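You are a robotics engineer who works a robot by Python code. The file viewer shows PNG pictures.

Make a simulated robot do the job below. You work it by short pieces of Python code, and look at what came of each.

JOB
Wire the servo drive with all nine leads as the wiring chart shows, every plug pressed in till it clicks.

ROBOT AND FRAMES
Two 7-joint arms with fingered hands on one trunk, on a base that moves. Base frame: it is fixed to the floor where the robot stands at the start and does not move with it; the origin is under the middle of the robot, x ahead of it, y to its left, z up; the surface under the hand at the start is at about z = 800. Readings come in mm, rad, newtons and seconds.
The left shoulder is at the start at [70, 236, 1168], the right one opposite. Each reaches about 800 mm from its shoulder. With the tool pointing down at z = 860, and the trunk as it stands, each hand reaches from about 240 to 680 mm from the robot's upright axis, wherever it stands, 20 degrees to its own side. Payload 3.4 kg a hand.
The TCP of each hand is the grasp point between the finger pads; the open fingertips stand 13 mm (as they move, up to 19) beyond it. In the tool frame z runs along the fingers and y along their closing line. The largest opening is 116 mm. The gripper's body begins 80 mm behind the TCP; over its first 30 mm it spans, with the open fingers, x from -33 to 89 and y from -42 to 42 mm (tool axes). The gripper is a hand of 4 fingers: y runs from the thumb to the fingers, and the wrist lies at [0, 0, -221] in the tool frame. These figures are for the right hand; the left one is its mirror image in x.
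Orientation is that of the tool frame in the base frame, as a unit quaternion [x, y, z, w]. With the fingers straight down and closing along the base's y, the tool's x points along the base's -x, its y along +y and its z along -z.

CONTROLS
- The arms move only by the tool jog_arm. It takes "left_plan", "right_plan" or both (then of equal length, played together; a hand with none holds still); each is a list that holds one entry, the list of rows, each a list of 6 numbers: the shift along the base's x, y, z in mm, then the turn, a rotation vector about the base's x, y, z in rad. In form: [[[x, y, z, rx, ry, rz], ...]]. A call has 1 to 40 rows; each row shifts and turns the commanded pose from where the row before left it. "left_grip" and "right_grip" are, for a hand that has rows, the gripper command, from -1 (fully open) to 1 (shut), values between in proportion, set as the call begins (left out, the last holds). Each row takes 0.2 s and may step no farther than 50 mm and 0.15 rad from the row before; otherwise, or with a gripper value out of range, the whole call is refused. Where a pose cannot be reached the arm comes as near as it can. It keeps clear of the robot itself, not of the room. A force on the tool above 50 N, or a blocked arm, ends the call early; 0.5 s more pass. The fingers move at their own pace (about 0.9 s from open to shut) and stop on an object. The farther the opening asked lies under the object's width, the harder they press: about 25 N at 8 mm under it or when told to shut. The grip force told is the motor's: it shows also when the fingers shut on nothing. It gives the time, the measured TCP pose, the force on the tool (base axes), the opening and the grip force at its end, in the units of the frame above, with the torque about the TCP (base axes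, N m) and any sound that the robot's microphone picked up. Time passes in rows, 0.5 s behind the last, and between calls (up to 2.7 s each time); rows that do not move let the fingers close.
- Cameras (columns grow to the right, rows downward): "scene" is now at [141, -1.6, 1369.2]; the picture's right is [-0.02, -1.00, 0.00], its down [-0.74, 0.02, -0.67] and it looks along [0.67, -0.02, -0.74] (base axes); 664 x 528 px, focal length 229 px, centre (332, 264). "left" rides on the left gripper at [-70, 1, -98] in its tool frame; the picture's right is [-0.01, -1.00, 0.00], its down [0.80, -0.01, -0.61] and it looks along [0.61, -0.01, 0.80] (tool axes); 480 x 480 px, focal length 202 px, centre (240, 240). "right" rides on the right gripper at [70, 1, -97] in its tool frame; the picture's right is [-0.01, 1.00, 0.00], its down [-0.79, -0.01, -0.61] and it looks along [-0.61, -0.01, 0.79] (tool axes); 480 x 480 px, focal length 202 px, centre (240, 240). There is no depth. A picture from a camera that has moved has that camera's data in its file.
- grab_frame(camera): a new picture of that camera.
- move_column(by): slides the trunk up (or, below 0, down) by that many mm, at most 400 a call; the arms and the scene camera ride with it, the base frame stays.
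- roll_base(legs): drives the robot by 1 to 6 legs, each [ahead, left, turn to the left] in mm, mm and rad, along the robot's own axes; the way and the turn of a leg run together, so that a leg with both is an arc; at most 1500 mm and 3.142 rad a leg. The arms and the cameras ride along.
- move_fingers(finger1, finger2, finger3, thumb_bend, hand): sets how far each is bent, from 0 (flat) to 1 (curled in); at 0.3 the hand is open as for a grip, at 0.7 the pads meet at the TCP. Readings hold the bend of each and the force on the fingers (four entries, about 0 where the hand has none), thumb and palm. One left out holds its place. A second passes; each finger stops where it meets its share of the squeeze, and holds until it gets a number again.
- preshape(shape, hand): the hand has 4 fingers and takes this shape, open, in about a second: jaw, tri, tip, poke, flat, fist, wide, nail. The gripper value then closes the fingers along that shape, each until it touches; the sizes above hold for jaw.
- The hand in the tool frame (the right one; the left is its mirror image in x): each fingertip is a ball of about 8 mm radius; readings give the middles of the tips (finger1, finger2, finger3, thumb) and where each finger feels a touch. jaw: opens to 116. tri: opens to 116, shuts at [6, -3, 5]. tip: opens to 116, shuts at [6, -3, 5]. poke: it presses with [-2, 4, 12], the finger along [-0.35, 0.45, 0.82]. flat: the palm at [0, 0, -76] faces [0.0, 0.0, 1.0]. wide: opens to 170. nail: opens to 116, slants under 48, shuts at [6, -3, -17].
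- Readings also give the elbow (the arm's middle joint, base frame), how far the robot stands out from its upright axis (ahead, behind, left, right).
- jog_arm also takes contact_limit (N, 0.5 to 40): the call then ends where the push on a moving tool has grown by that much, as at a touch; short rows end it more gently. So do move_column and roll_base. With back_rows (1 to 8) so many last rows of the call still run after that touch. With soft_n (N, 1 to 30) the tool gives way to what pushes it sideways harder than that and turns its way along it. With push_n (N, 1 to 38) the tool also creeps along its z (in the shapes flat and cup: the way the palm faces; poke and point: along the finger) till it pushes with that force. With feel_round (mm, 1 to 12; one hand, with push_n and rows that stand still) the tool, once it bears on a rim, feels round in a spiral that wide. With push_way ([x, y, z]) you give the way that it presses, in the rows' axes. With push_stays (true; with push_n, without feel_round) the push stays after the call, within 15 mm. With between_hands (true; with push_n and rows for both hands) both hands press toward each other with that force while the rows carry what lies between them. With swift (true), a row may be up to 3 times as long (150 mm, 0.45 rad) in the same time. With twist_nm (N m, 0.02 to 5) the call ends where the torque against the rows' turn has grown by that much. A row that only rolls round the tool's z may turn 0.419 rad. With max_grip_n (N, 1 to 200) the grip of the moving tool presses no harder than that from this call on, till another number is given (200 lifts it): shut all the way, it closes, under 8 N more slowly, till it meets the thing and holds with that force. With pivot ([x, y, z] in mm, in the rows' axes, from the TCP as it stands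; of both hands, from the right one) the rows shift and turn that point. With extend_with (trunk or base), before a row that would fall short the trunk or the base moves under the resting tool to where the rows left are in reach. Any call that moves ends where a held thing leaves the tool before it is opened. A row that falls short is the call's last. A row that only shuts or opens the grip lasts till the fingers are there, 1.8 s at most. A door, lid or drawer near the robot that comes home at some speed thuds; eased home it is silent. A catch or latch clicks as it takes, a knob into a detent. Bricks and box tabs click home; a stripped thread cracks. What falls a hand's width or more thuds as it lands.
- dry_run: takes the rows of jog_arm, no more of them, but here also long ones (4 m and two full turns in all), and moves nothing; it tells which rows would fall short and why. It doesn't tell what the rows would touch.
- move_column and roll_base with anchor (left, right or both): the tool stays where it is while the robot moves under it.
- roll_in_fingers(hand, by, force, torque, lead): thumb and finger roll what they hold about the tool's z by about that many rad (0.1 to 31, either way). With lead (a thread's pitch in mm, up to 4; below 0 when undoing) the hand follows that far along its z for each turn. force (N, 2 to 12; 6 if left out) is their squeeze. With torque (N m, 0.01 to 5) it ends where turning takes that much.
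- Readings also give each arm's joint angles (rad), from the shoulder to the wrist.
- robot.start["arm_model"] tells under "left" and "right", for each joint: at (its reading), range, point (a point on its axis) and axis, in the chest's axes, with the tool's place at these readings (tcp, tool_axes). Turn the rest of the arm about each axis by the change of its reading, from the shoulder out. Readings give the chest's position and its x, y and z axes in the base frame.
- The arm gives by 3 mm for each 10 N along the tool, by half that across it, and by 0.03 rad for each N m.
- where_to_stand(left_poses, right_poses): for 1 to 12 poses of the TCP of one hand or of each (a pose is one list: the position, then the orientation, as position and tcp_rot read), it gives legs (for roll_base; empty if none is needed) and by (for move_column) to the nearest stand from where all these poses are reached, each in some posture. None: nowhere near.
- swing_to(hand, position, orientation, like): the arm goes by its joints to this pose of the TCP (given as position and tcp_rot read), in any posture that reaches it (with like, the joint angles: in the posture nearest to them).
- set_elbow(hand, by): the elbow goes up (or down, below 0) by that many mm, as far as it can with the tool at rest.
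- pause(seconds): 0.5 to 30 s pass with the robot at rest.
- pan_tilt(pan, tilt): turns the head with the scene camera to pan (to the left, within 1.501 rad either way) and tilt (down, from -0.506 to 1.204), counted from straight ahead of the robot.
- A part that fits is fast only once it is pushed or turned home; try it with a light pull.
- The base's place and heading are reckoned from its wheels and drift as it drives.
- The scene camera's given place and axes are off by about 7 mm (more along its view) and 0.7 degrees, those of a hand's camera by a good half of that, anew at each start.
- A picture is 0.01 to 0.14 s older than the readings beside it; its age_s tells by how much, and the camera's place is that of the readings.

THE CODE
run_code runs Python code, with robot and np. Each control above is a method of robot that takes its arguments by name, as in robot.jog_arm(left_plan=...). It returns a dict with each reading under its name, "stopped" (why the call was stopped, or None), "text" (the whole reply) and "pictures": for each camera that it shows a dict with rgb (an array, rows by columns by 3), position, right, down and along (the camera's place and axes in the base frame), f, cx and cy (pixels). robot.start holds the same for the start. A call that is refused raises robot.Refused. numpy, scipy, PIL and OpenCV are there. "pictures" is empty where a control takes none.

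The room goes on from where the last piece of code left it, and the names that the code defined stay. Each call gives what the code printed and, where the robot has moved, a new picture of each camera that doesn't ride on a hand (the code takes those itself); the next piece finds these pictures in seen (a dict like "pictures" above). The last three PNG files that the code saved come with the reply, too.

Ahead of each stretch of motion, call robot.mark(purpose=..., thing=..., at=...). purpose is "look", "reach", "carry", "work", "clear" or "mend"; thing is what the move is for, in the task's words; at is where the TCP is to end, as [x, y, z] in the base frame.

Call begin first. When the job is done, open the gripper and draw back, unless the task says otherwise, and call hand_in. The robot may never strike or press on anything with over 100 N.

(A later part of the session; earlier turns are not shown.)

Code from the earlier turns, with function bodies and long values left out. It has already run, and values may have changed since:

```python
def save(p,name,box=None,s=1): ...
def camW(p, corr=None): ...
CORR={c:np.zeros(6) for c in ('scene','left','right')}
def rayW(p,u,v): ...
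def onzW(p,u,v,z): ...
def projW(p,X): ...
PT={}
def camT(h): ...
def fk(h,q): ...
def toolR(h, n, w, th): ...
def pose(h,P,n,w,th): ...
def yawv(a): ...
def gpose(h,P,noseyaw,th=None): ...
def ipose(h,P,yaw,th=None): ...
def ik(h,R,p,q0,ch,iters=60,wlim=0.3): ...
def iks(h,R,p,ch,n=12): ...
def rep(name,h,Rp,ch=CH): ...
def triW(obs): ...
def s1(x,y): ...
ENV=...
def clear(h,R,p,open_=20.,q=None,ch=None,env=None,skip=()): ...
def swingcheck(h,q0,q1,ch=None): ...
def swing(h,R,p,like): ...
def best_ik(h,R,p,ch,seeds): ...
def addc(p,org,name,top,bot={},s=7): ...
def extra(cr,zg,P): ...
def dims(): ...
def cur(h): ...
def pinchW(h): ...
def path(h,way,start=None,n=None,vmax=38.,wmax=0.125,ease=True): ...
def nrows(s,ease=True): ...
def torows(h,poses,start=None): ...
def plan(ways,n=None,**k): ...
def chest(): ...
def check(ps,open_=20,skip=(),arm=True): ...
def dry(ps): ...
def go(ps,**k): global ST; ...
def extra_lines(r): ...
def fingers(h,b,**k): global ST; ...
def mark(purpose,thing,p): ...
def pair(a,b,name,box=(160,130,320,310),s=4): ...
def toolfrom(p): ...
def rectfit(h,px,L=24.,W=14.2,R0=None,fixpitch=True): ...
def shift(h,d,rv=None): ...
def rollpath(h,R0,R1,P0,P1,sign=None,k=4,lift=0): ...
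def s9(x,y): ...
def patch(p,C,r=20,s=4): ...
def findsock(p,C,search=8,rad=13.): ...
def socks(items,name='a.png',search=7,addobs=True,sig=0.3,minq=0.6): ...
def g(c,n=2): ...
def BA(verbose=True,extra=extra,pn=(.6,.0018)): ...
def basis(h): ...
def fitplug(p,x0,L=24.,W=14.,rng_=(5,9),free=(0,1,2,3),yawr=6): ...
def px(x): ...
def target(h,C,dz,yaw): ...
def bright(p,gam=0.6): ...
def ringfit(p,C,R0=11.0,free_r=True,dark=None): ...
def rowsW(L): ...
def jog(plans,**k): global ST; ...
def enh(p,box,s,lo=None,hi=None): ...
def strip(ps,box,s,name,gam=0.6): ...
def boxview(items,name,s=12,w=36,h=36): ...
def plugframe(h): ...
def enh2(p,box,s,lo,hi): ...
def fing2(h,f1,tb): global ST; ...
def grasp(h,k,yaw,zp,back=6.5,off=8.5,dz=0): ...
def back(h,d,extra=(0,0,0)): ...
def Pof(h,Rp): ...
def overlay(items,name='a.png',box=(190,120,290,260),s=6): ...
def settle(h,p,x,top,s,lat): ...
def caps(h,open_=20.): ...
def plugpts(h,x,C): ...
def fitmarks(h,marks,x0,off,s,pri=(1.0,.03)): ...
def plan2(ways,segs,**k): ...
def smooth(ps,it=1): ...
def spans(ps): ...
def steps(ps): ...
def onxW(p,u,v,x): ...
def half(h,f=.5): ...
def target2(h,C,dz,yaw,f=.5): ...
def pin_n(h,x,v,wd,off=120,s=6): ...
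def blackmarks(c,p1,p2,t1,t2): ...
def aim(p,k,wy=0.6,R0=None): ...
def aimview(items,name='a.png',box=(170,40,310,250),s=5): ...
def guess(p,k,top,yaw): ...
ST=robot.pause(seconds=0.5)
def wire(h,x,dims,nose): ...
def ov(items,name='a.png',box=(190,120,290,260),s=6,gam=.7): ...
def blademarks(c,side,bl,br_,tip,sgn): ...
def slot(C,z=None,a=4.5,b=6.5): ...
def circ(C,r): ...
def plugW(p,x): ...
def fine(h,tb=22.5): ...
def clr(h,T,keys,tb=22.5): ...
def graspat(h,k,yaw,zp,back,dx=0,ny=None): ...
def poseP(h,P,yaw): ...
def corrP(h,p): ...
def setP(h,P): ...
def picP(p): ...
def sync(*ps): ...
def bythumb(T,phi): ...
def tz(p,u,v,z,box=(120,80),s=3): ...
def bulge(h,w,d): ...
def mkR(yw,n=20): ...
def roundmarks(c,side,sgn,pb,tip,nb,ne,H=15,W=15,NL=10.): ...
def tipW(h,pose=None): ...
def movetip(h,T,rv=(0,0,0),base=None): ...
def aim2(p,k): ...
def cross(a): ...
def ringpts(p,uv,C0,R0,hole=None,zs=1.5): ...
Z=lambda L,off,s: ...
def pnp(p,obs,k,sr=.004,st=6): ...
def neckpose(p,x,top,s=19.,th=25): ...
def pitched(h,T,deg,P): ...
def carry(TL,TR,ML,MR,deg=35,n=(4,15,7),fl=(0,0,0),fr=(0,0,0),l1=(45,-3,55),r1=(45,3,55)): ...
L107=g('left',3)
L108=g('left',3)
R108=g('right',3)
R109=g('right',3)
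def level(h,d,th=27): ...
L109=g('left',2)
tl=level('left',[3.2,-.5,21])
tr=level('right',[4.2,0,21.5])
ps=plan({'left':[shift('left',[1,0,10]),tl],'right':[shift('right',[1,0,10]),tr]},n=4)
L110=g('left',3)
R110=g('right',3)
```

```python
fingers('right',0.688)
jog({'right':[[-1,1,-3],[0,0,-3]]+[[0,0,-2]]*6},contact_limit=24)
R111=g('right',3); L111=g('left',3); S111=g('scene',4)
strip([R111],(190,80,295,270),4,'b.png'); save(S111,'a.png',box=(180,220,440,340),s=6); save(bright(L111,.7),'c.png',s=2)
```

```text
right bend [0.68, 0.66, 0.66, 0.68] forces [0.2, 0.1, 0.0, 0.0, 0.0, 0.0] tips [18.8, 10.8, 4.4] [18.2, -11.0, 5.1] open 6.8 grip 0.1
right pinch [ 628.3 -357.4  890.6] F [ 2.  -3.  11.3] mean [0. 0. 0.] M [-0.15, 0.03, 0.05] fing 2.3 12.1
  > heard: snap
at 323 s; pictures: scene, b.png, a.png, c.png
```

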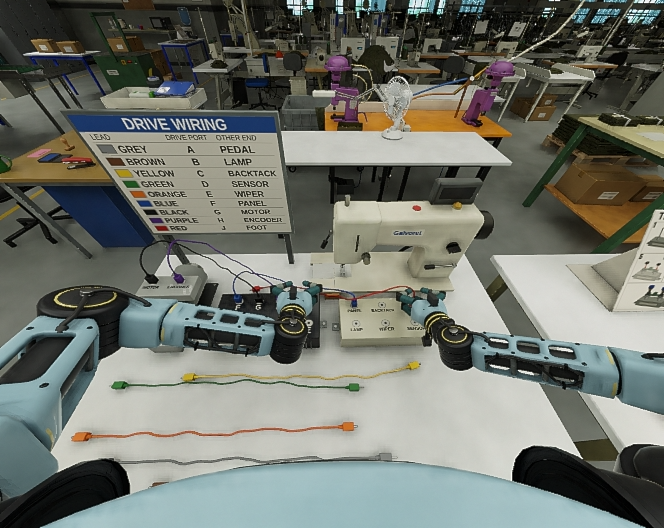

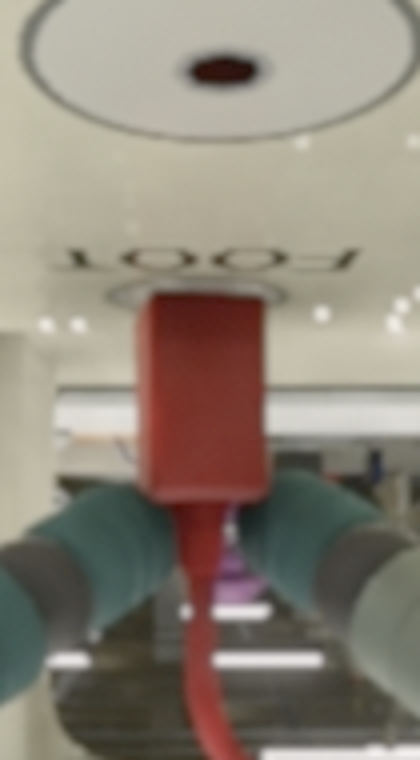

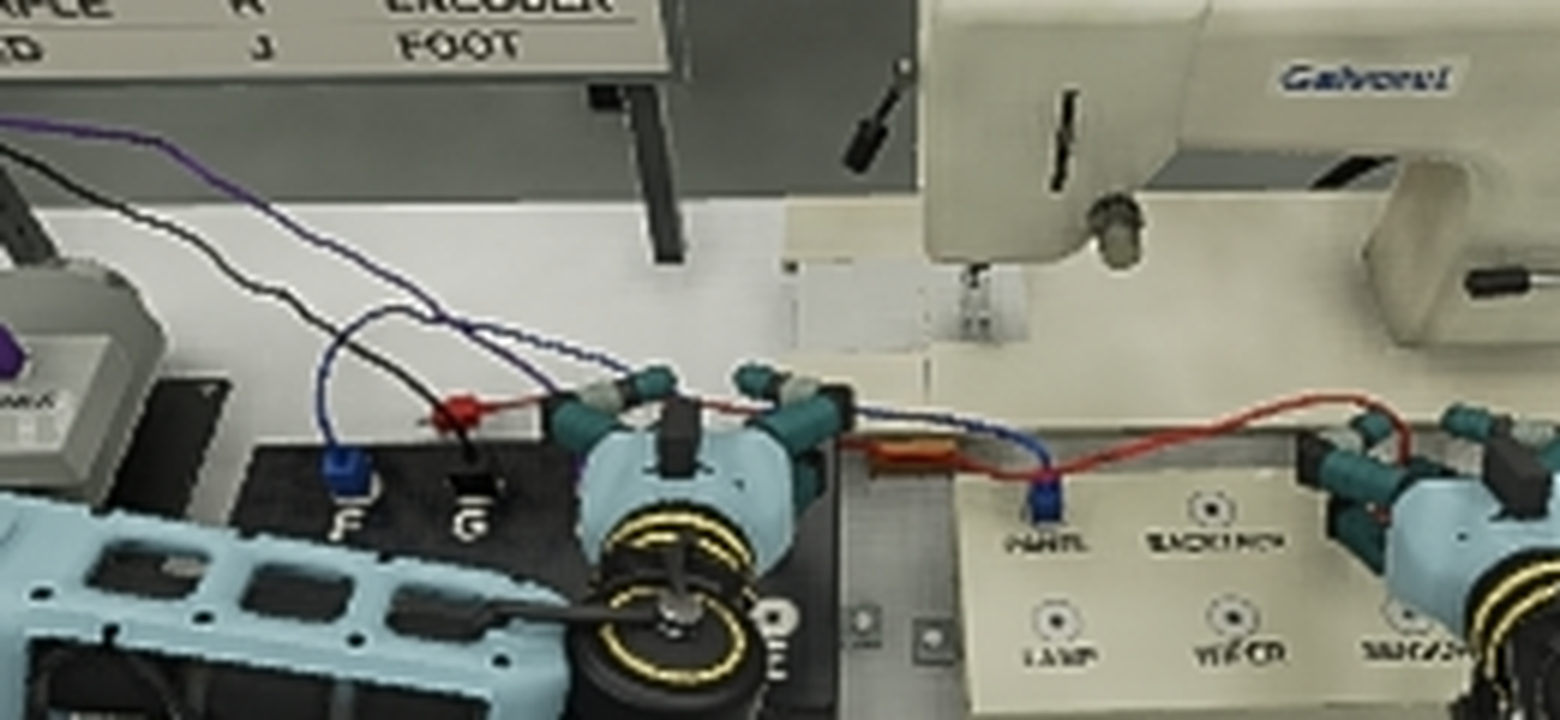

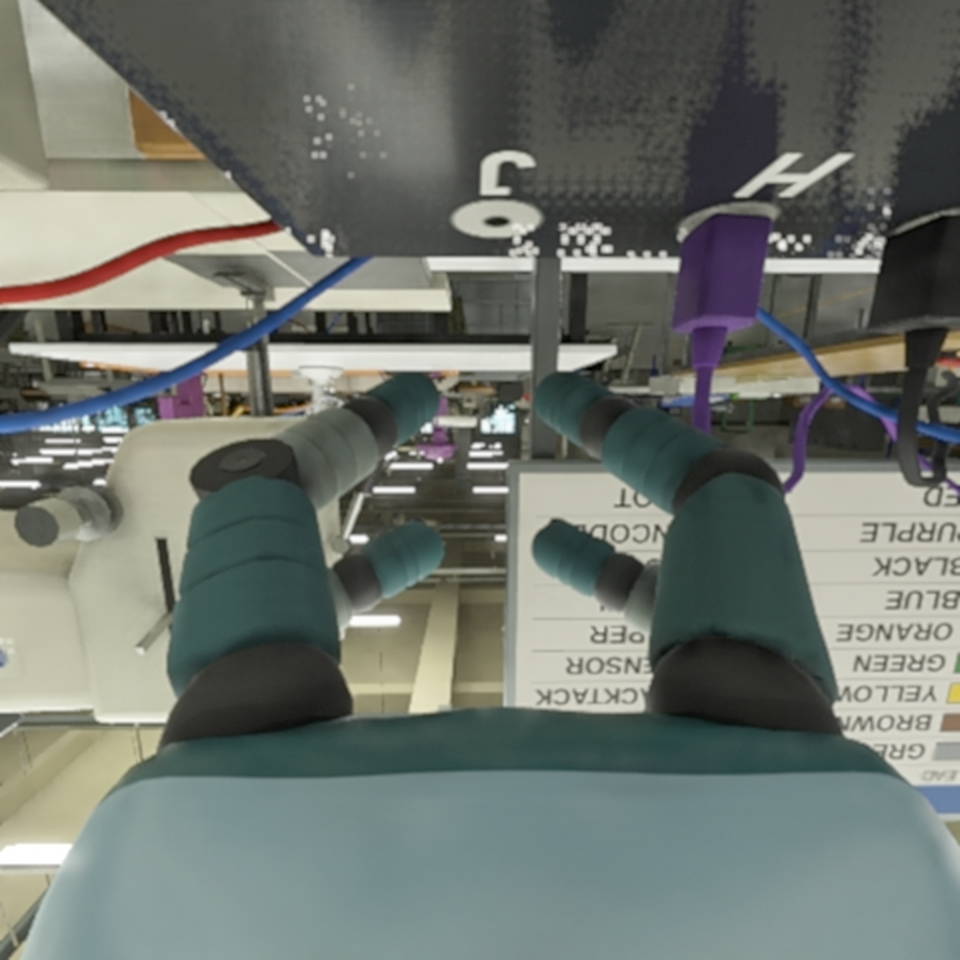

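```python
def sz(u,v,z,p=None,box=(180,220),s=6): return onzW(p or S111,box[0]+u/s,box[1]+v/s,z)
print('plug',sz(457,413,808),'nose',sz(420,422,808),'neck',sz(490,408,808),'cord',sz(540,401,802),sz(735,407,802))
print('drive back',sz(260,446,869.3),sz(838,446,869.3),'bed corner',sz(783,197,850),sz(788,400,850),sz(930,425,850))
for z in (802,850,880,900,930,960,1000): print(z,'blue top',sz(400,308,z),'blue',sz(600,357,z),'black',sz(260,287,z),'purple',sz(310,235,z))
print('chart leg',sz(668,258,800.5), 'motor plate',sz(228,382,803),sz(165,520,803))
save(S111,'a.png',box=(130,220,330,320),s=7)
save(bright(L111,.7),'b.png',box=(300,80,480,280),s=5); save(bright(R111,.7),'c.png',s=2)
```

```text
plug [726.6 141.7 808. ] nose [720.6 161.6 808. ] neck [729.9 123.3 808. ] cord [738.9  97.  802. ] [733.  -17.9 802. ]
drive back [663.5 215.6 869.3] [659.3 -81.  869.3] bed corner [858.5 -44.  850. ] [702.9 -52.6 850. ] [ 685.2 -130.   850. ]
802 blue top [811.3 194.6 802. ] blue [771.2  65.9 802. ] black [829.5 285.9 802. ] purple [873.9 266.4 802. ]
850 blue top [771.1 173.2 850. ] blue [734.   53.8 850. ] black [788.1 257.8 850. ] purple [829.2 239.8 850. ]
880 blue top [746.1 159.8 880. ] blue [710.7  46.3 880. ] black [762.2 240.3 880. ] purple [801.3 223.2 880. ]
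900 blue top [729.3 150.9 900. ] blue [695.2  41.2 900. ] black [744.9 228.6 900. ] purple [782.7 212.1 900. ]
930 blue top [704.3 137.5 930. ] blue [671.9  33.7 930. ] black [719.  211.1 930. ] purple [754.8 195.5 930. ]
960 blue top [679.2 124.1 960. ] blue [648.7  26.1 960. ] black [693.1 193.6 960. ] purple [726.8 178.8 960. ]
1000 blue top [ 645.7  106.3 1000. ] blue [ 617.7   16.1 1000. ] black [ 658.5  170.2 1000. ] purple [ 689.6  156.6 1000. ]
chart leg [852.6  32.6 800.5] motor plate [754.5 282.7 803. ] [660.8 288.4 803. ]
at 323 s; pictures: a.png, b.png, c.png
```

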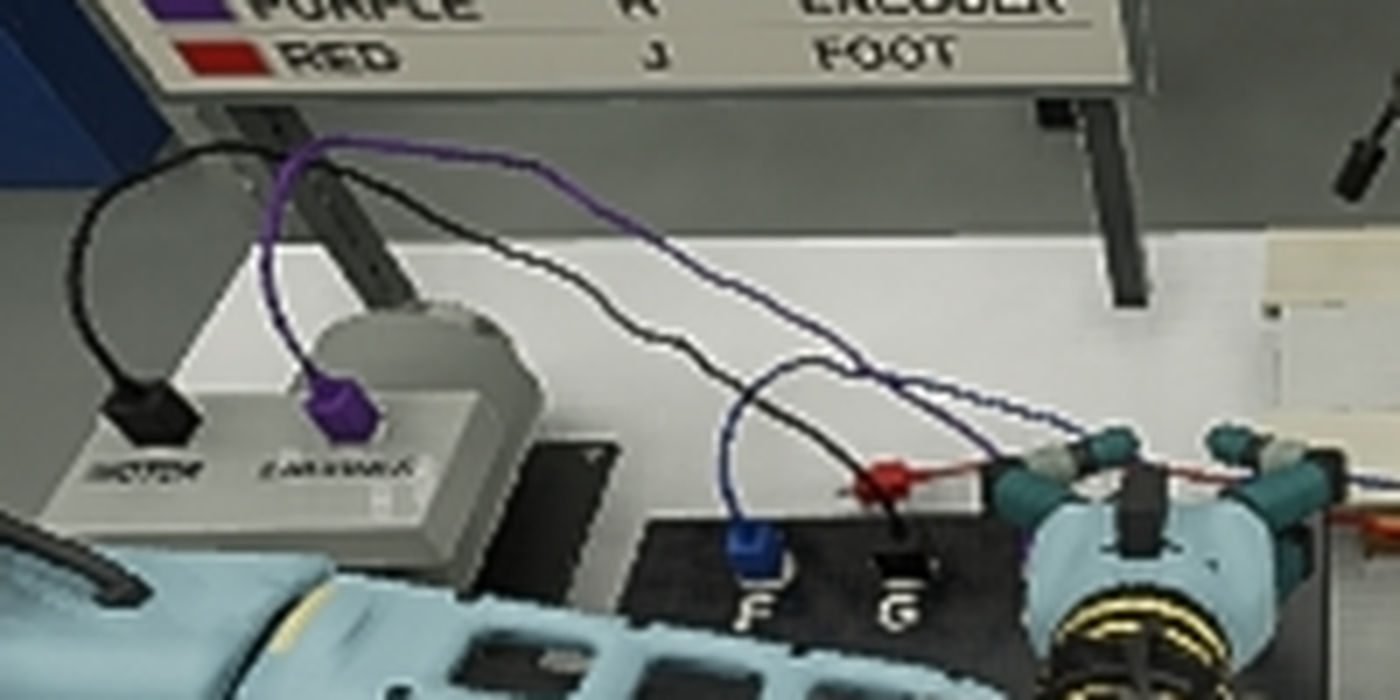

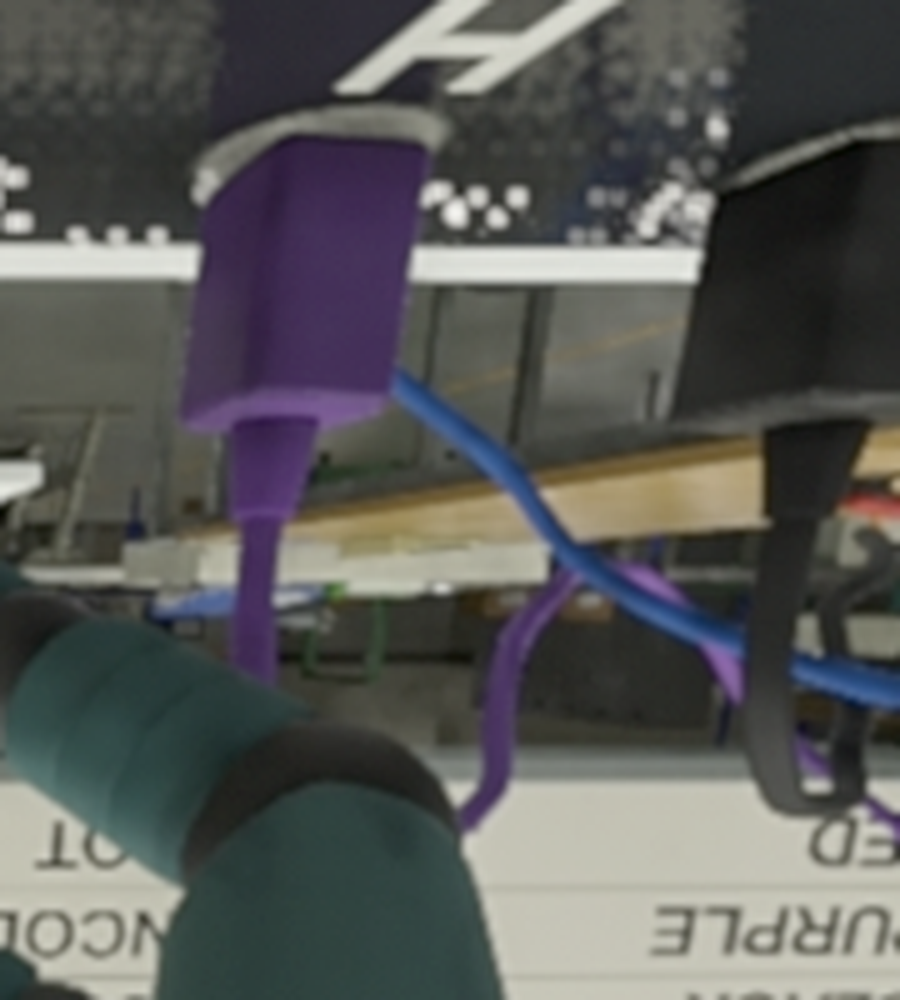

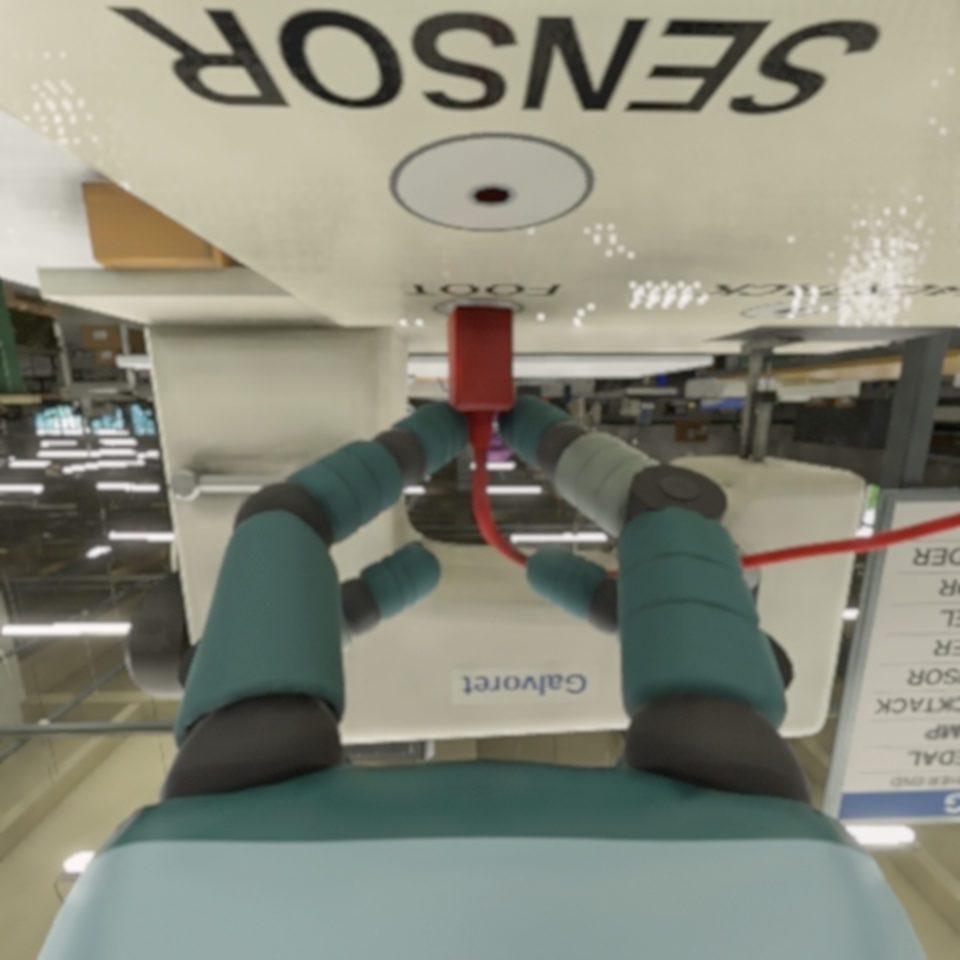

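```python
def curve3(pa,A,pb,B):
    """A: points in picture pa; B: polyline in picture pb -> 3D points"""
    B=np.array(B,float); Bs=np.concatenate([np.linspace(B[i],B[i+1],30) for i in range(len(B)-1)]); out=[]
    for u,v in A:
        o,d=rayW(pa,u,v); X=o+d*np.arange(40,1000,.5)[:,None]; Rc_,tc_=camW(pb,CORR[pb['cam']]); X=X[((X-tc_)@Rc_[:,2])>15]
        uv=projW(pb,X); D=np.linalg.norm(uv[:,None]-Bs[None],axis=2).min(1); i=D.argmin(); out.append(X[i]); print(X[i],'%.1f'%D[i])
    return np.array(out)
cv=curve3(S111,Z([(1340,398),(1290,403),(1250,412),(1200,428)],(180,220),6),R111,Z([(480,480),(495,540),(528,566),(640,574),(750,562),(860,545),(958,521)],(0,0),2))
ENV['pFOOT']=([617,-365,859],[634,-348,897])
sync(L111,R111)
HR=poseP('right',[cv[1][0],-292,985],-78); HL=poseP('left',[420,330,900],105)
br=back('right',42,(0,0,18)); bl=back('left',35,(0,0,25))
wr=rollpath('right',br[0],HR[0],Pof('right',br),Pof('right',HR)+[0,0,8],k=6,lift=20)
wl=bulge('left',rollpath('left',bl[0],HL[0],Pof('left',bl),Pof('left',HL),k=6,lift=25),[50,10,0])
ps=smooth(plan2({'left':[[bl],wl],'right':[[br],wr]},[3,18]))
steps(ps); check(ps,36,skip=[('pFOOT','tip'),('pFOOT','fing')]); r=dry(ps)
```

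```text
[ 635.3 -319.9  940. ] 0.5
[ 632.9 -295.6  939.7] 0.1
[ 630.1 -276.7  936.8] 0.4
[ 625.3 -253.2  931.1] 0.3
left 23 max step 28.0 turn 0.108
right 23 max step 17.5 turn 0.121
left 23 rows; clearance (20.6, 'pH', 'tip', 0) margin 0.17 err 0.0 [1.1, 1.5, -1.65, 2.25, 0.98, -1.57, -2.01]
right 23 rows; clearance (19.8, 'mach', 'cam', 0) margin 0.14 err 0.0 [1.73, 0.45, -1.95, 1.63, 1.45, -1.61, -2.19]
every row is in reach
left fingertips at the last pose, as now bent (base frame): [[705.0, 390.0, 900.0], [708.0, 346.0, 904.0], [750.0, 350.0, 904.0], [746.0, 394.0, 900.0]]
right fingertips at the last pose, as now bent (base frame): [[814.0, -257.0, 987.0], [804.0, -213.0, 993.0], [845.0, -212.0, 992.0], [836.0, -255.0, 990.0]]
at 323 s; pictures: scene
```

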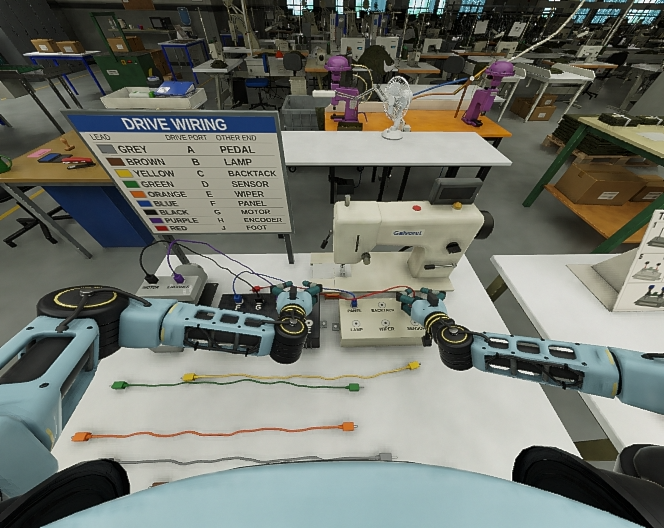

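```python
import inspect
s=g('scene',3); pr=g('right'); pl=g('left')
save(s,'a.png',(140,60,560,400),2.6)
save(pr,'b.png',None,2)
save(pl,'c.png',None,2)
for h in ('left','right'): print(h,pinchW(h),cur(h)[0].round(2).tolist(), ST[h+'_bend'])
print(len(ps['left']),[Pof('right',p).round().tolist() for p in ps['right']])
print([Pof('left',p).round().tolist() for p in ps['left']])
print(ENV)
```

```text
left [638.  -23.8 915. ] [[0.45, 0.02, 0.89], [0.01, -1.0, 0.01], [0.89, 0.0, -0.45]] [0.61, 0.66, 0.66, 0.61]
right [ 627.5 -357.3  892. ] [[-0.45, -0.04, 0.89], [-0.02, 1.0, 0.03], [-0.89, -0.0, -0.45]] [0.67, 0.66, 0.66, 0.67]
23 [[624.0, -357.0, 895.0], [615.0, -358.0, 904.0], [602.0, -358.0, 917.0], [594.0, -358.0, 928.0], [592.0, -355.0, 936.0], [595.0, -351.0, 943.0], [597.0, -348.0, 949.0], [599.0, -344.0, 956.0], [602.0, -340.0, 962.0], [604.0, -336.0, 967.0], [607.0, -333.0, 972.0], [609.0, -329.0, 977.0], [611.0, -325.0, 981.0], [614.0, -322.0, 984.0], [616.0, -318.0, 987.0], [619.0, -314.0, 989.0], [621.0, -311.0, 990.0], [623.0, -307.0, 991.0], [626.0, -303.0, 992.0], [628.0, -299.0, 993.0], [631.0, -296.0, 993.0], [632.0, -293.0, 993.0], [633.0, -292.0, 993.0]]
[[635.0, -24.0, 918.0], [628.0, -24.0, 929.0], [617.0, -24.0, 942.0], [609.0, -19.0, 953.0], [605.0, -3.0, 957.0], [603.0, 19.0, 958.0], [600.0, 40.0, 959.0], [597.0, 61.0, 959.0], [593.0, 82.0, 959.0], [587.0, 102.0, 959.0], [581.0, 123.0, 958.0], [573.0, 143.0, 955.0], [563.0, 163.0, 953.0], [552.0, 182.0, 949.0], [539.0, 202.0, 945.0], [525.0, 220.0, 940.0], [510.0, 239.0, 935.0], [493.0, 258.0, 928.0], [476.0, 276.0, 922.0], [458.0, 294.0, 915.0], [439.0, 312.0, 908.0], [425.0, 326.0, 902.0], [420.0, 330.0, 900.0]]
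{'table': ([203, -680, 700], [905, 535, 800]), 'drive': ([519.3, -82.5, 800], [664, 218, 870]), 'mach': ([519.8, -396, 800], [646, -143.8, 859.5]), 'ped': ([511.8, 308, 800], [576, 388, 849]), 'motbox': ([615, 277, 895], [690, 426, 929]), 'motor': ([600, 300, 800], [770, 400, 912]), 'bed': ([700, -560, 800], [890, -40, 850]), 'head': ([726, -560, 880], [850, -127, 1110]), 'chart': ([835, -10, 950], [860, 480, 1320]), 'knob': ([697, -240, 955], [730, -200, 995]), 'lever': ([700, -197, 1020], [730, -185, 1045]), 'pF': ([629, 152, 869], [645, 168, 905]), 'pPANEL': ([616, -192, 859], [632, -176, 895]), 'pG': ([629, 90, 869], [645, 110, 908]), 'pMOTOR': ([660, 383, 929], [676, 403, 968]), 'pH': ([629, 32, 869], [645, 48, 908]), 'pENC': ([660, 309, 929], [676, 325, 968]), 'fins': ([515, -60, 800], [520, 20, 860]), 'pedtab': ([531, 388, 800], [555, 412, 806]), 'tab': ([562, -144, 800], [588, -120, 806]), 'pFOOT': ([617, -365, 859], [634, -348, 897])}
at 323 s; pictures: a.png, b.png, c.png
```

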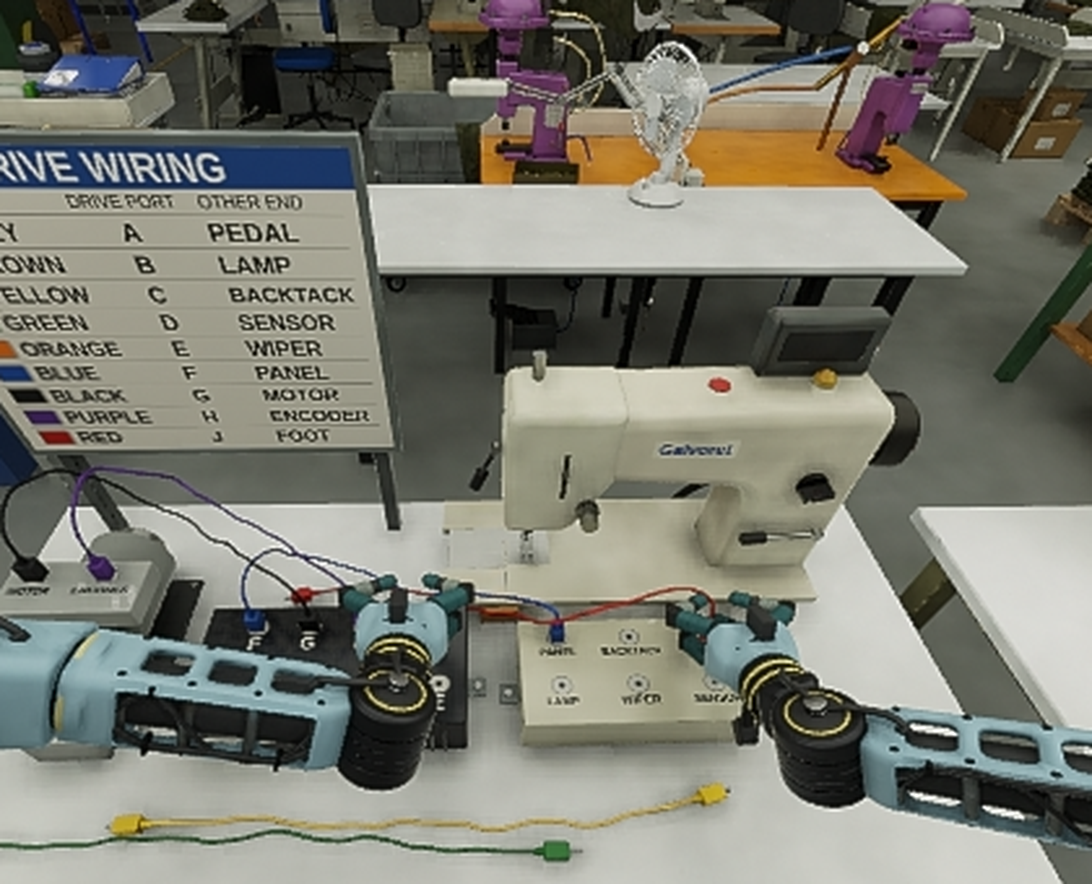

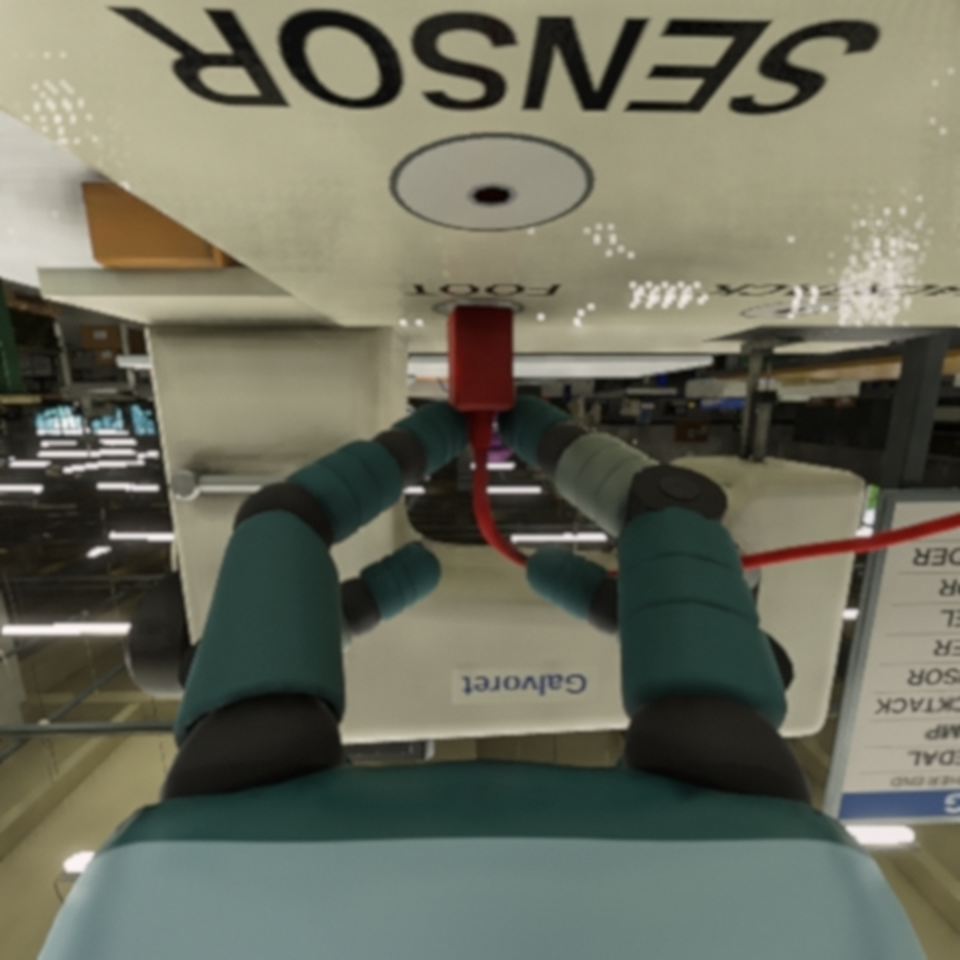

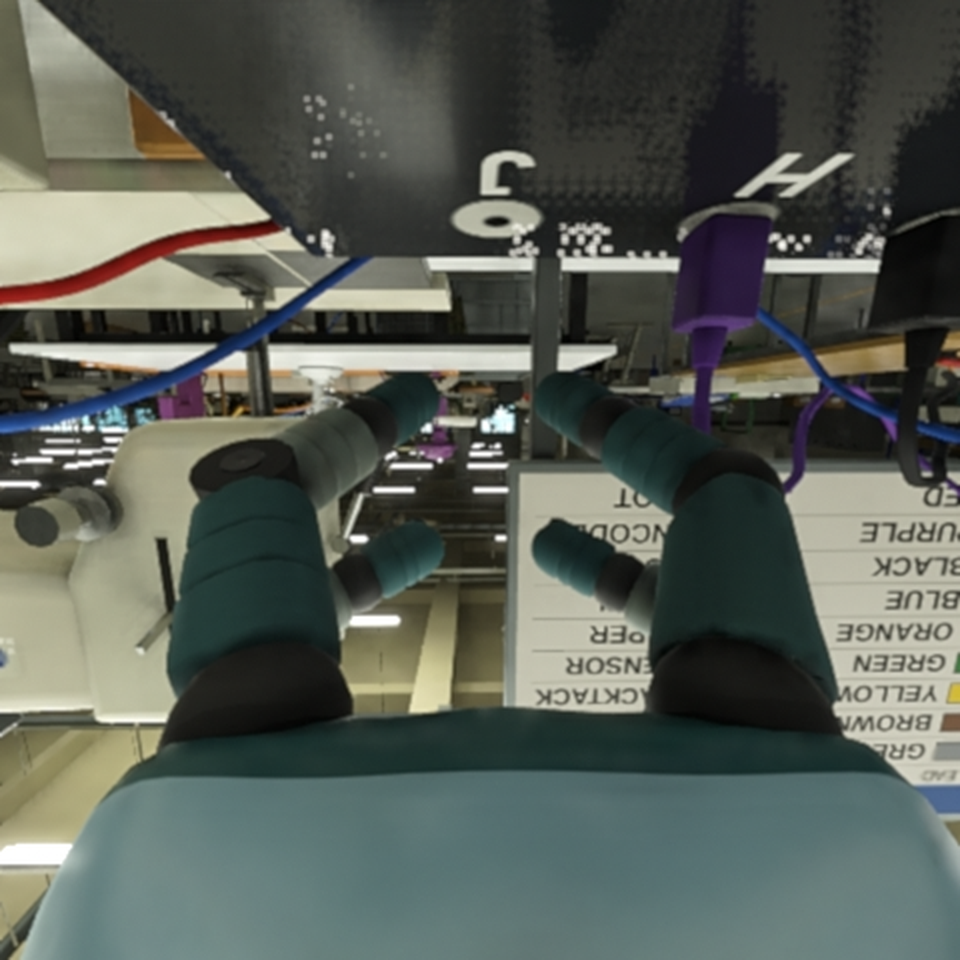

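```python
mark('mend','red lead: fetch the fallen plug by its cord',ps['right'][-1][1])
fingers('right',0.58)
go(ps,)
s=g('scene',3); pr=g('right'); pl=g('left')
save(s,'a.png',(140,160,560,400),2.6)
save(pr,'b.png',None,2)
```

```text
right bend [0.57, 0.66, 0.66, 0.57] forces [0.0, 0.0, 0.0, 0.0, 0.1, 0.0] tips [19.3, 27.3, 4.8] [19.6, -27.5, 3.7] open 38.3 grip 0.1
left pinch [420.9 327.9 900.7] err [ 0.9 -2.1  0.7] [ 0.1 -0.3 -0.1] F [0.1 0.8 0.1] q [1.52, 1.49, -2.1, 2.27, 0.98, -1.54, -1.97]
right pinch [ 633.1 -290.3  992.3] err [ 0.3  1.8 -0.6] [ 0.3 -0.1 -0.2] F [ 0.1  0.  -0.3] q [1.6, 0.5, -1.79, 1.65, 1.33, -1.71, -2.2]
at 330 s; pictures: scene, a.png, b.png
```

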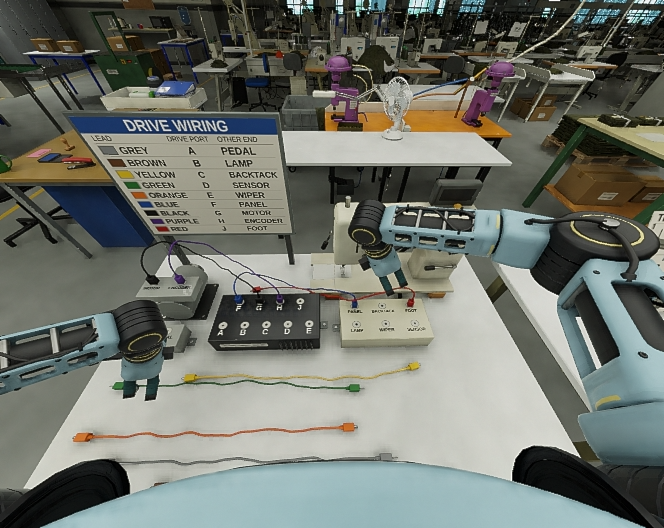

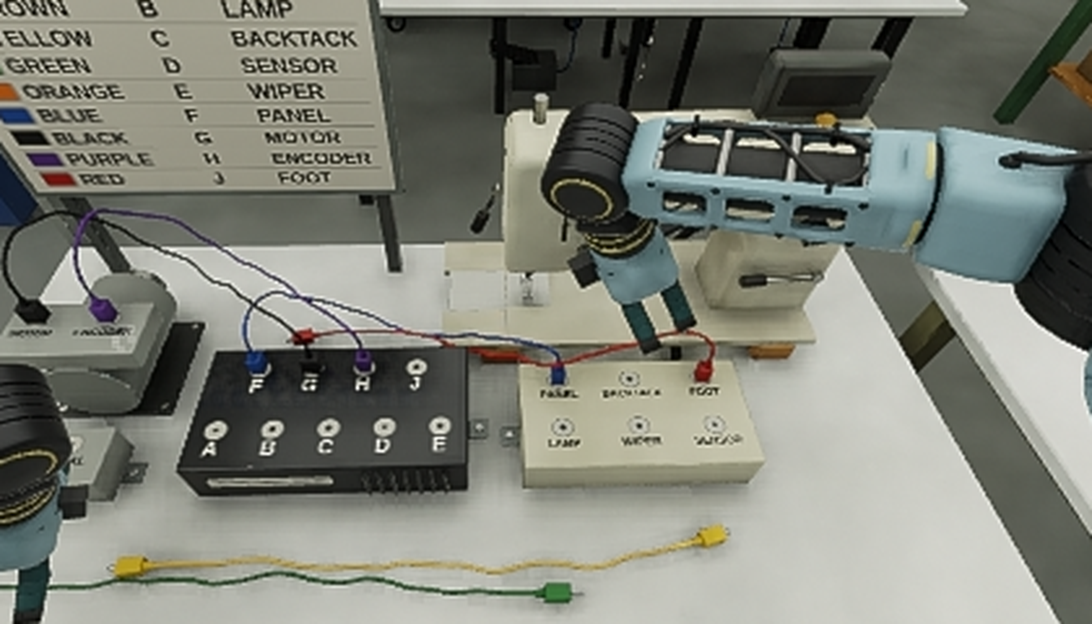

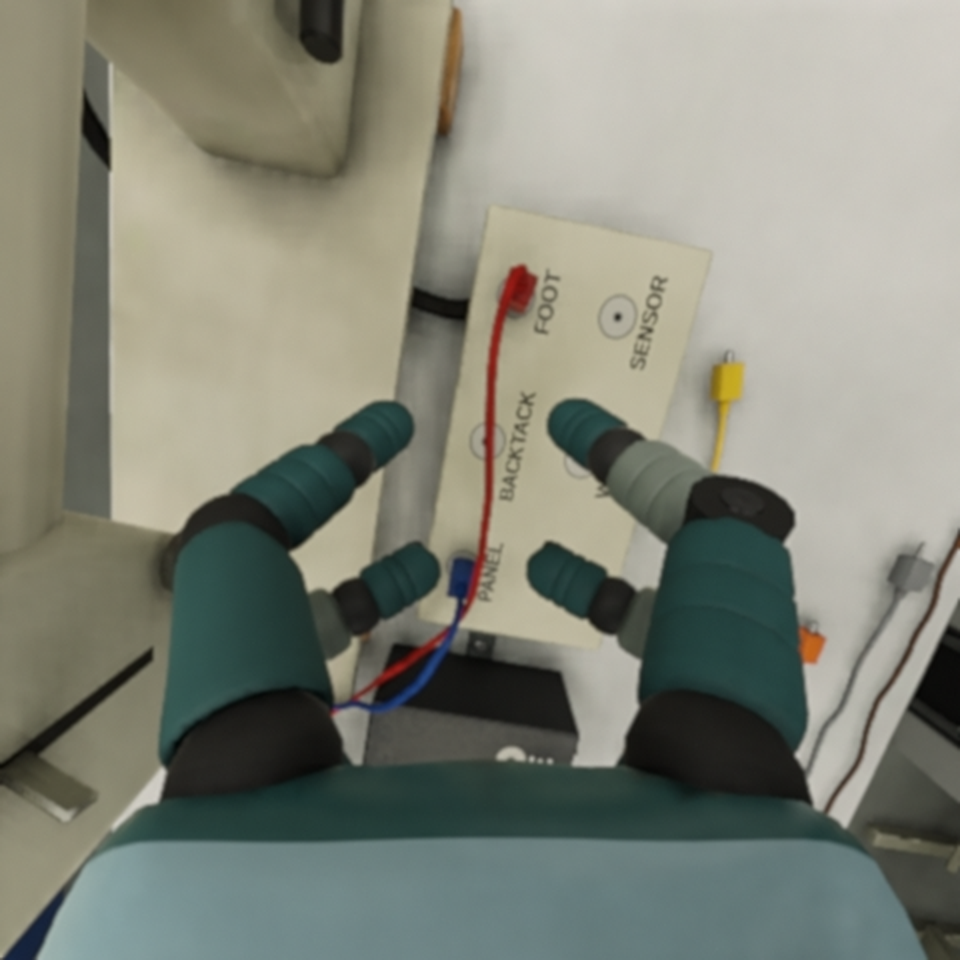

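```python
save(s,'a.png',(330,265,430,325),10)
save(pr,'b.png',(150,110,310,380),4)
print(picP(pr),pinchW('right'))
```

```text
[ 633.  -291.8  992.4] [ 633.1 -290.3  992.3]
at 330 s; pictures: a.png, b.png
```

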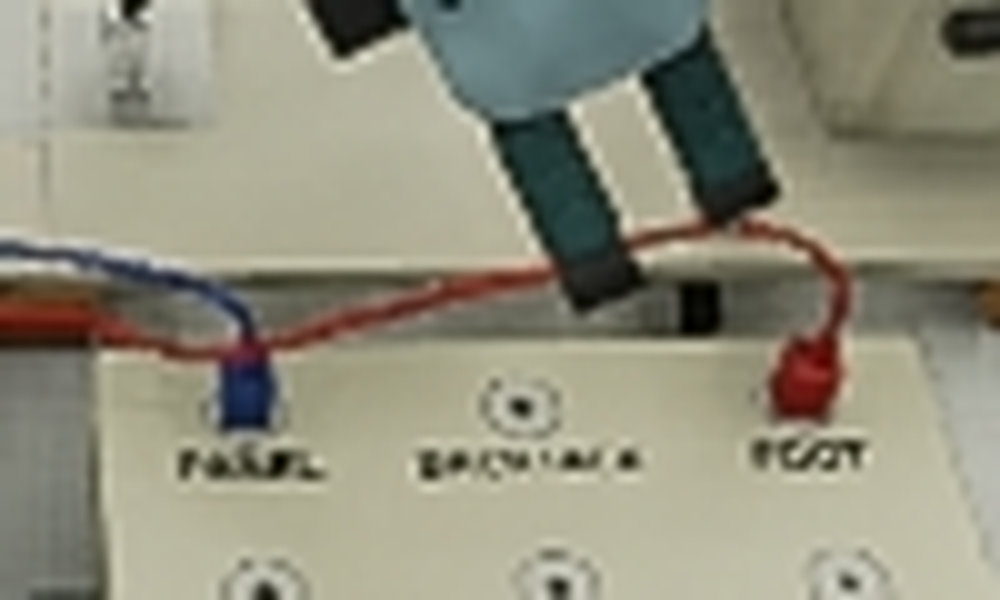

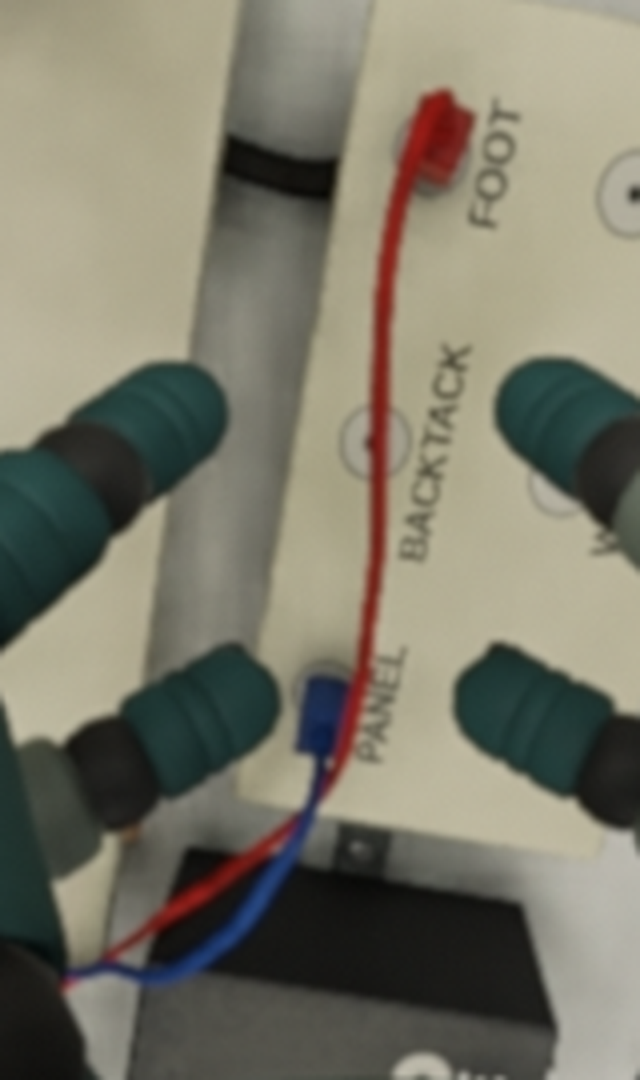

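```python
A=Z([(800,242),(750,225),(690,228),(640,242),(540,272),(480,282),(420,300),(350,320),(290,340),(245,352),(180,350),(130,335)],(330,265),10)
A=[(u-.5,v-.5) for u,v in A]
B=Z([(435,100),(415,150),(397,220),(385,290),(380,380),(378,480),(375,570),(365,660),(352,730),(335,785),(290,835),(200,895),(110,955),(65,985)],(150,110),4)
B=[(u-.5,v-.5) for u,v in B]
c=curve3(s,A,pr,B)
print(PT['BACKTACK'],projW(pr,PT['BACKTACK']),Z([(373,440)],(150,110),4),projW(s,PT['BACKTACK']),Z([(522,407)],(330,265),10))
```

```text
[ 632.6 -337.1  936.8] 0.2
[ 633.2 -320.9  944.4] 0.1
[ 631.5 -303.2  945.7] 0.2
[ 629.1 -289.2  942.5] 0.2
[ 624.1 -261.3  935.5] 0.2
[ 622.  -244.2  934. ] 0.2
[ 620.2 -227.9  928. ] 0.3
[ 619.3 -208.9  919.5] 0.1
[ 619.1 -192.8  909.8] 0.2
[ 620.  -180.5  902.4] 0.2
[ 626.3 -162.6  894. ] 0.3
[ 634.6 -148.5  889.6] 0.3
[ 624.3 -271.   859. ] [244.1 222.1] [(243.25, 220.0)] [382.  305.9] [(382.2, 305.7)]
at 330 s; pictures: none, as the robot has not moved
```

```python
sync(pr)
T=poseP('right',[629.5,-292,922],-76)
print(clr('right',T,['knob','pFOOT','pPANEL','mach','head'],tb=27))
pa={'right':path('right',[T],n=4)}
check(pa,38)
W=[poseP('right',[590,-275,918],-80),poseP('right',[530,-215,905],-90),poseP('right',[480,-150,885],-100),poseP('right',[440,-125,865],-108)]
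pb={'right':path('right',W,start=T,n=12)}
check(pb,0)
for w in pb['right']: print(Pof('right',w),clr('right',w,['pPANEL','mach','drive','knob'],tb=8))
```

```text
[(11.0, 'knob', 'sprox'), (48.9, 'pFOOT', 'tip'), (53.3, 'pPANEL', 'stip'), (54.3, 'mach', 'tip'), (39.9, 'head', 'sprox')]
right 4 rows; clearance (6.9, 'knob', 'spare', 1) margin 0.36 err 0.0 [1.56, 0.44, -1.96, 1.59, 1.29, -1.53, -2.17]
right 12 rows; clearance (14.5, 'drive', 'spare', 11) margin 0.36 err 0.0 [1.35, -0.04, -1.96, 1.52, 1.52, -1.59, -1.21]
[ 618.4 -288.4  921.1] [(49.3, 'pPANEL', 'stip'), (53.4, 'mach', 'tip'), (148.9, 'drive', 'sprox'), (20.9, 'knob', 'sprox')]
[ 599.8 -280.4  919.2] [(42.2, 'pPANEL', 'stip'), (51.6, 'mach', 'tip'), (142.4, 'drive', 'sprox'), (37.4, 'knob', 'sprox')]
[ 579.4 -267.6  916.4] [(34.1, 'pPANEL', 'spare'), (48.7, 'mach', 'tip'), (132.0, 'drive', 'sprox'), (55.0, 'knob', 'sprox')]
[ 561.1 -250.7  912.9] [(31.2, 'pPANEL', 'spare'), (45.2, 'mach', 'tip'), (118.3, 'drive', 'sprox'), (71.1, 'knob', 'sprox')]
[ 544.2 -231.6  908.9] [(34.4, 'pPANEL', 'spare'), (41.2, 'mach', 'tip'), (102.8, 'drive', 'sprox'), (88.5, 'knob', 'sprox')]
[ 527.9 -212.5  904.4] [(40.5, 'pPANEL', 'sprox'), (36.7, 'mach', 'tip'), (86.5, 'drive', 'stip'), (106.8, 'knob', 'sprox')]
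[ 513.1 -192.3  899.3] [(52.2, 'pPANEL', 'sprox'), (31.6, 'mach', 'tip'), (67.1, 'drive', 'stip'), (125.3, 'knob', 'sprox')]
[ 498.9 -171.6  893.4] [(67.7, 'pPANEL', 'sprox'), (28.1, 'mach', 'tip'), (47.1, 'drive', 'stip'), (144.5, 'knob', 'sprox')]
[ 483.7 -153.4  886.6] [(84.3, 'pPANEL', 'sprox'), (31.0, 'mach', 'tip'), (30.1, 'drive', 'stip'), (164.1, 'knob', 'sprox')]
[ 465.7 -139.1  878.2] [(100.0, 'pPANEL', 'sprox'), (41.2, 'mach', 'tip'), (20.9, 'drive', 'spare'), (183.5, 'knob', 'sprox')]
[ 449.5 -129.6  870. ] [(113.3, 'pPANEL', 'sprox'), (48.1, 'mach', 'fing'), (16.4, 'drive', 'spare'), (199.9, 'knob', 'sprox')]
[ 440. -125.  865.] [(121.0, 'pPANEL', 'sprox'), (51.2, 'mach', 'prox'), (15.0, 'drive', 'spare'), (209.3, 'knob', 'sprox')]
at 330 s; pictures: none, as the robot has not moved
```

```python
T=poseP('right',[627.5,-292,922],-75)
pa={'right':path('right',[poseP('right',[627,-292,970],-75),T],n=4)}
check(pa,38)
mark('mend','red lead: fetch the fallen plug by its cord',T[1])
go(pa)
pr=g('right'); save(pr,'b.png',None,2)
```

```text
right 4 rows; clearance (13.3, 'knob', 'spare', 3) margin 0.37 err 0.0 [1.56, 0.45, -1.96, 1.61, 1.28, -1.53, -2.18]
right pinch [ 626.4 -291.   923. ] err [-1.2  0.9  0.9] [-0.6  0.2  0.1] F [0.4 0.5 0. ] q [1.48, 0.47, -1.86, 1.62, 1.21, -1.6, -2.2]
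at 332 s; pictures: scene, b.png
```

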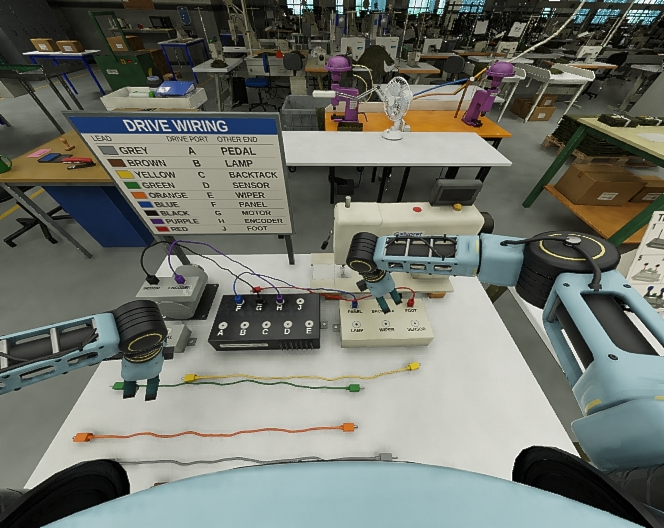

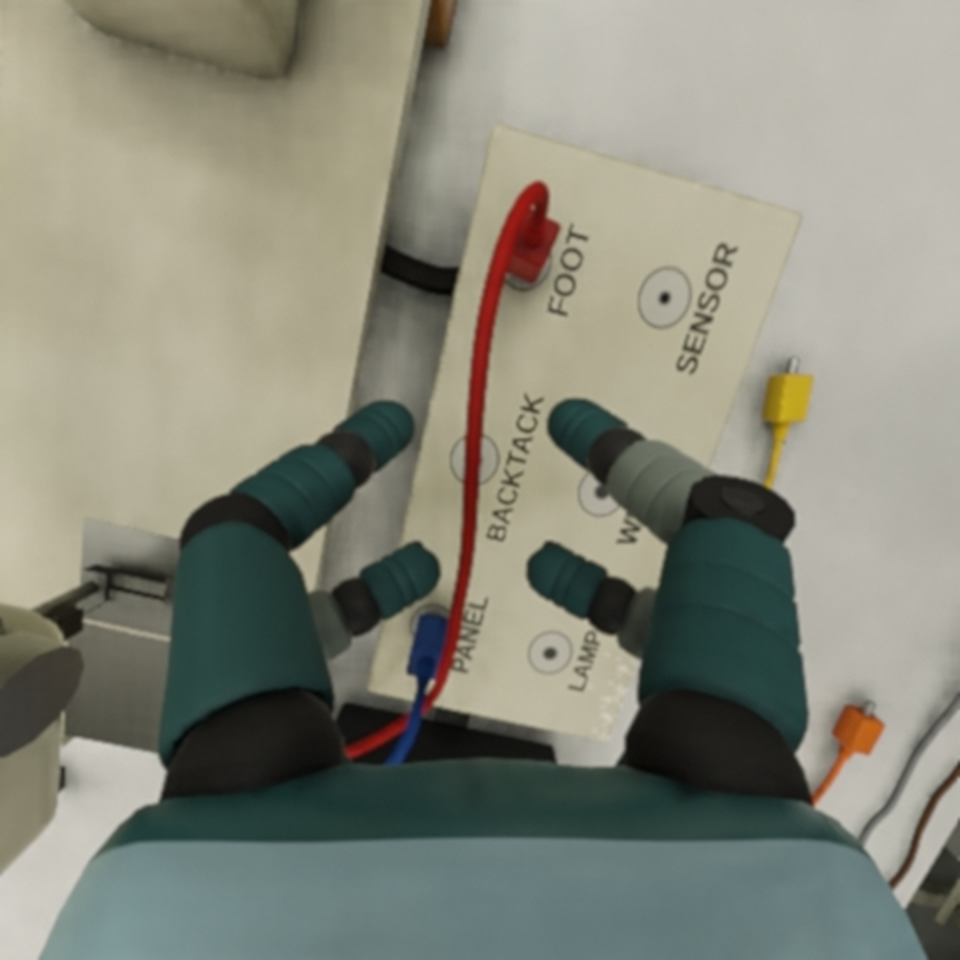

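```python
fing2('right',0.71,0.71)
pr=g('right'); save(pr,'b.png',(100,60,380,400),3)
```

```text
right bend [0.69, 0.66, 0.66, 0.71] forces [0.0, 0.0, 0.0, 0.0, 0.1, 0.0] tips [19.5, 8.7, 4.3] [18.9, -6.4, 4.1] F [ 0.1 -0.2 -0.2]
at 333 s; pictures: scene, b.png
```

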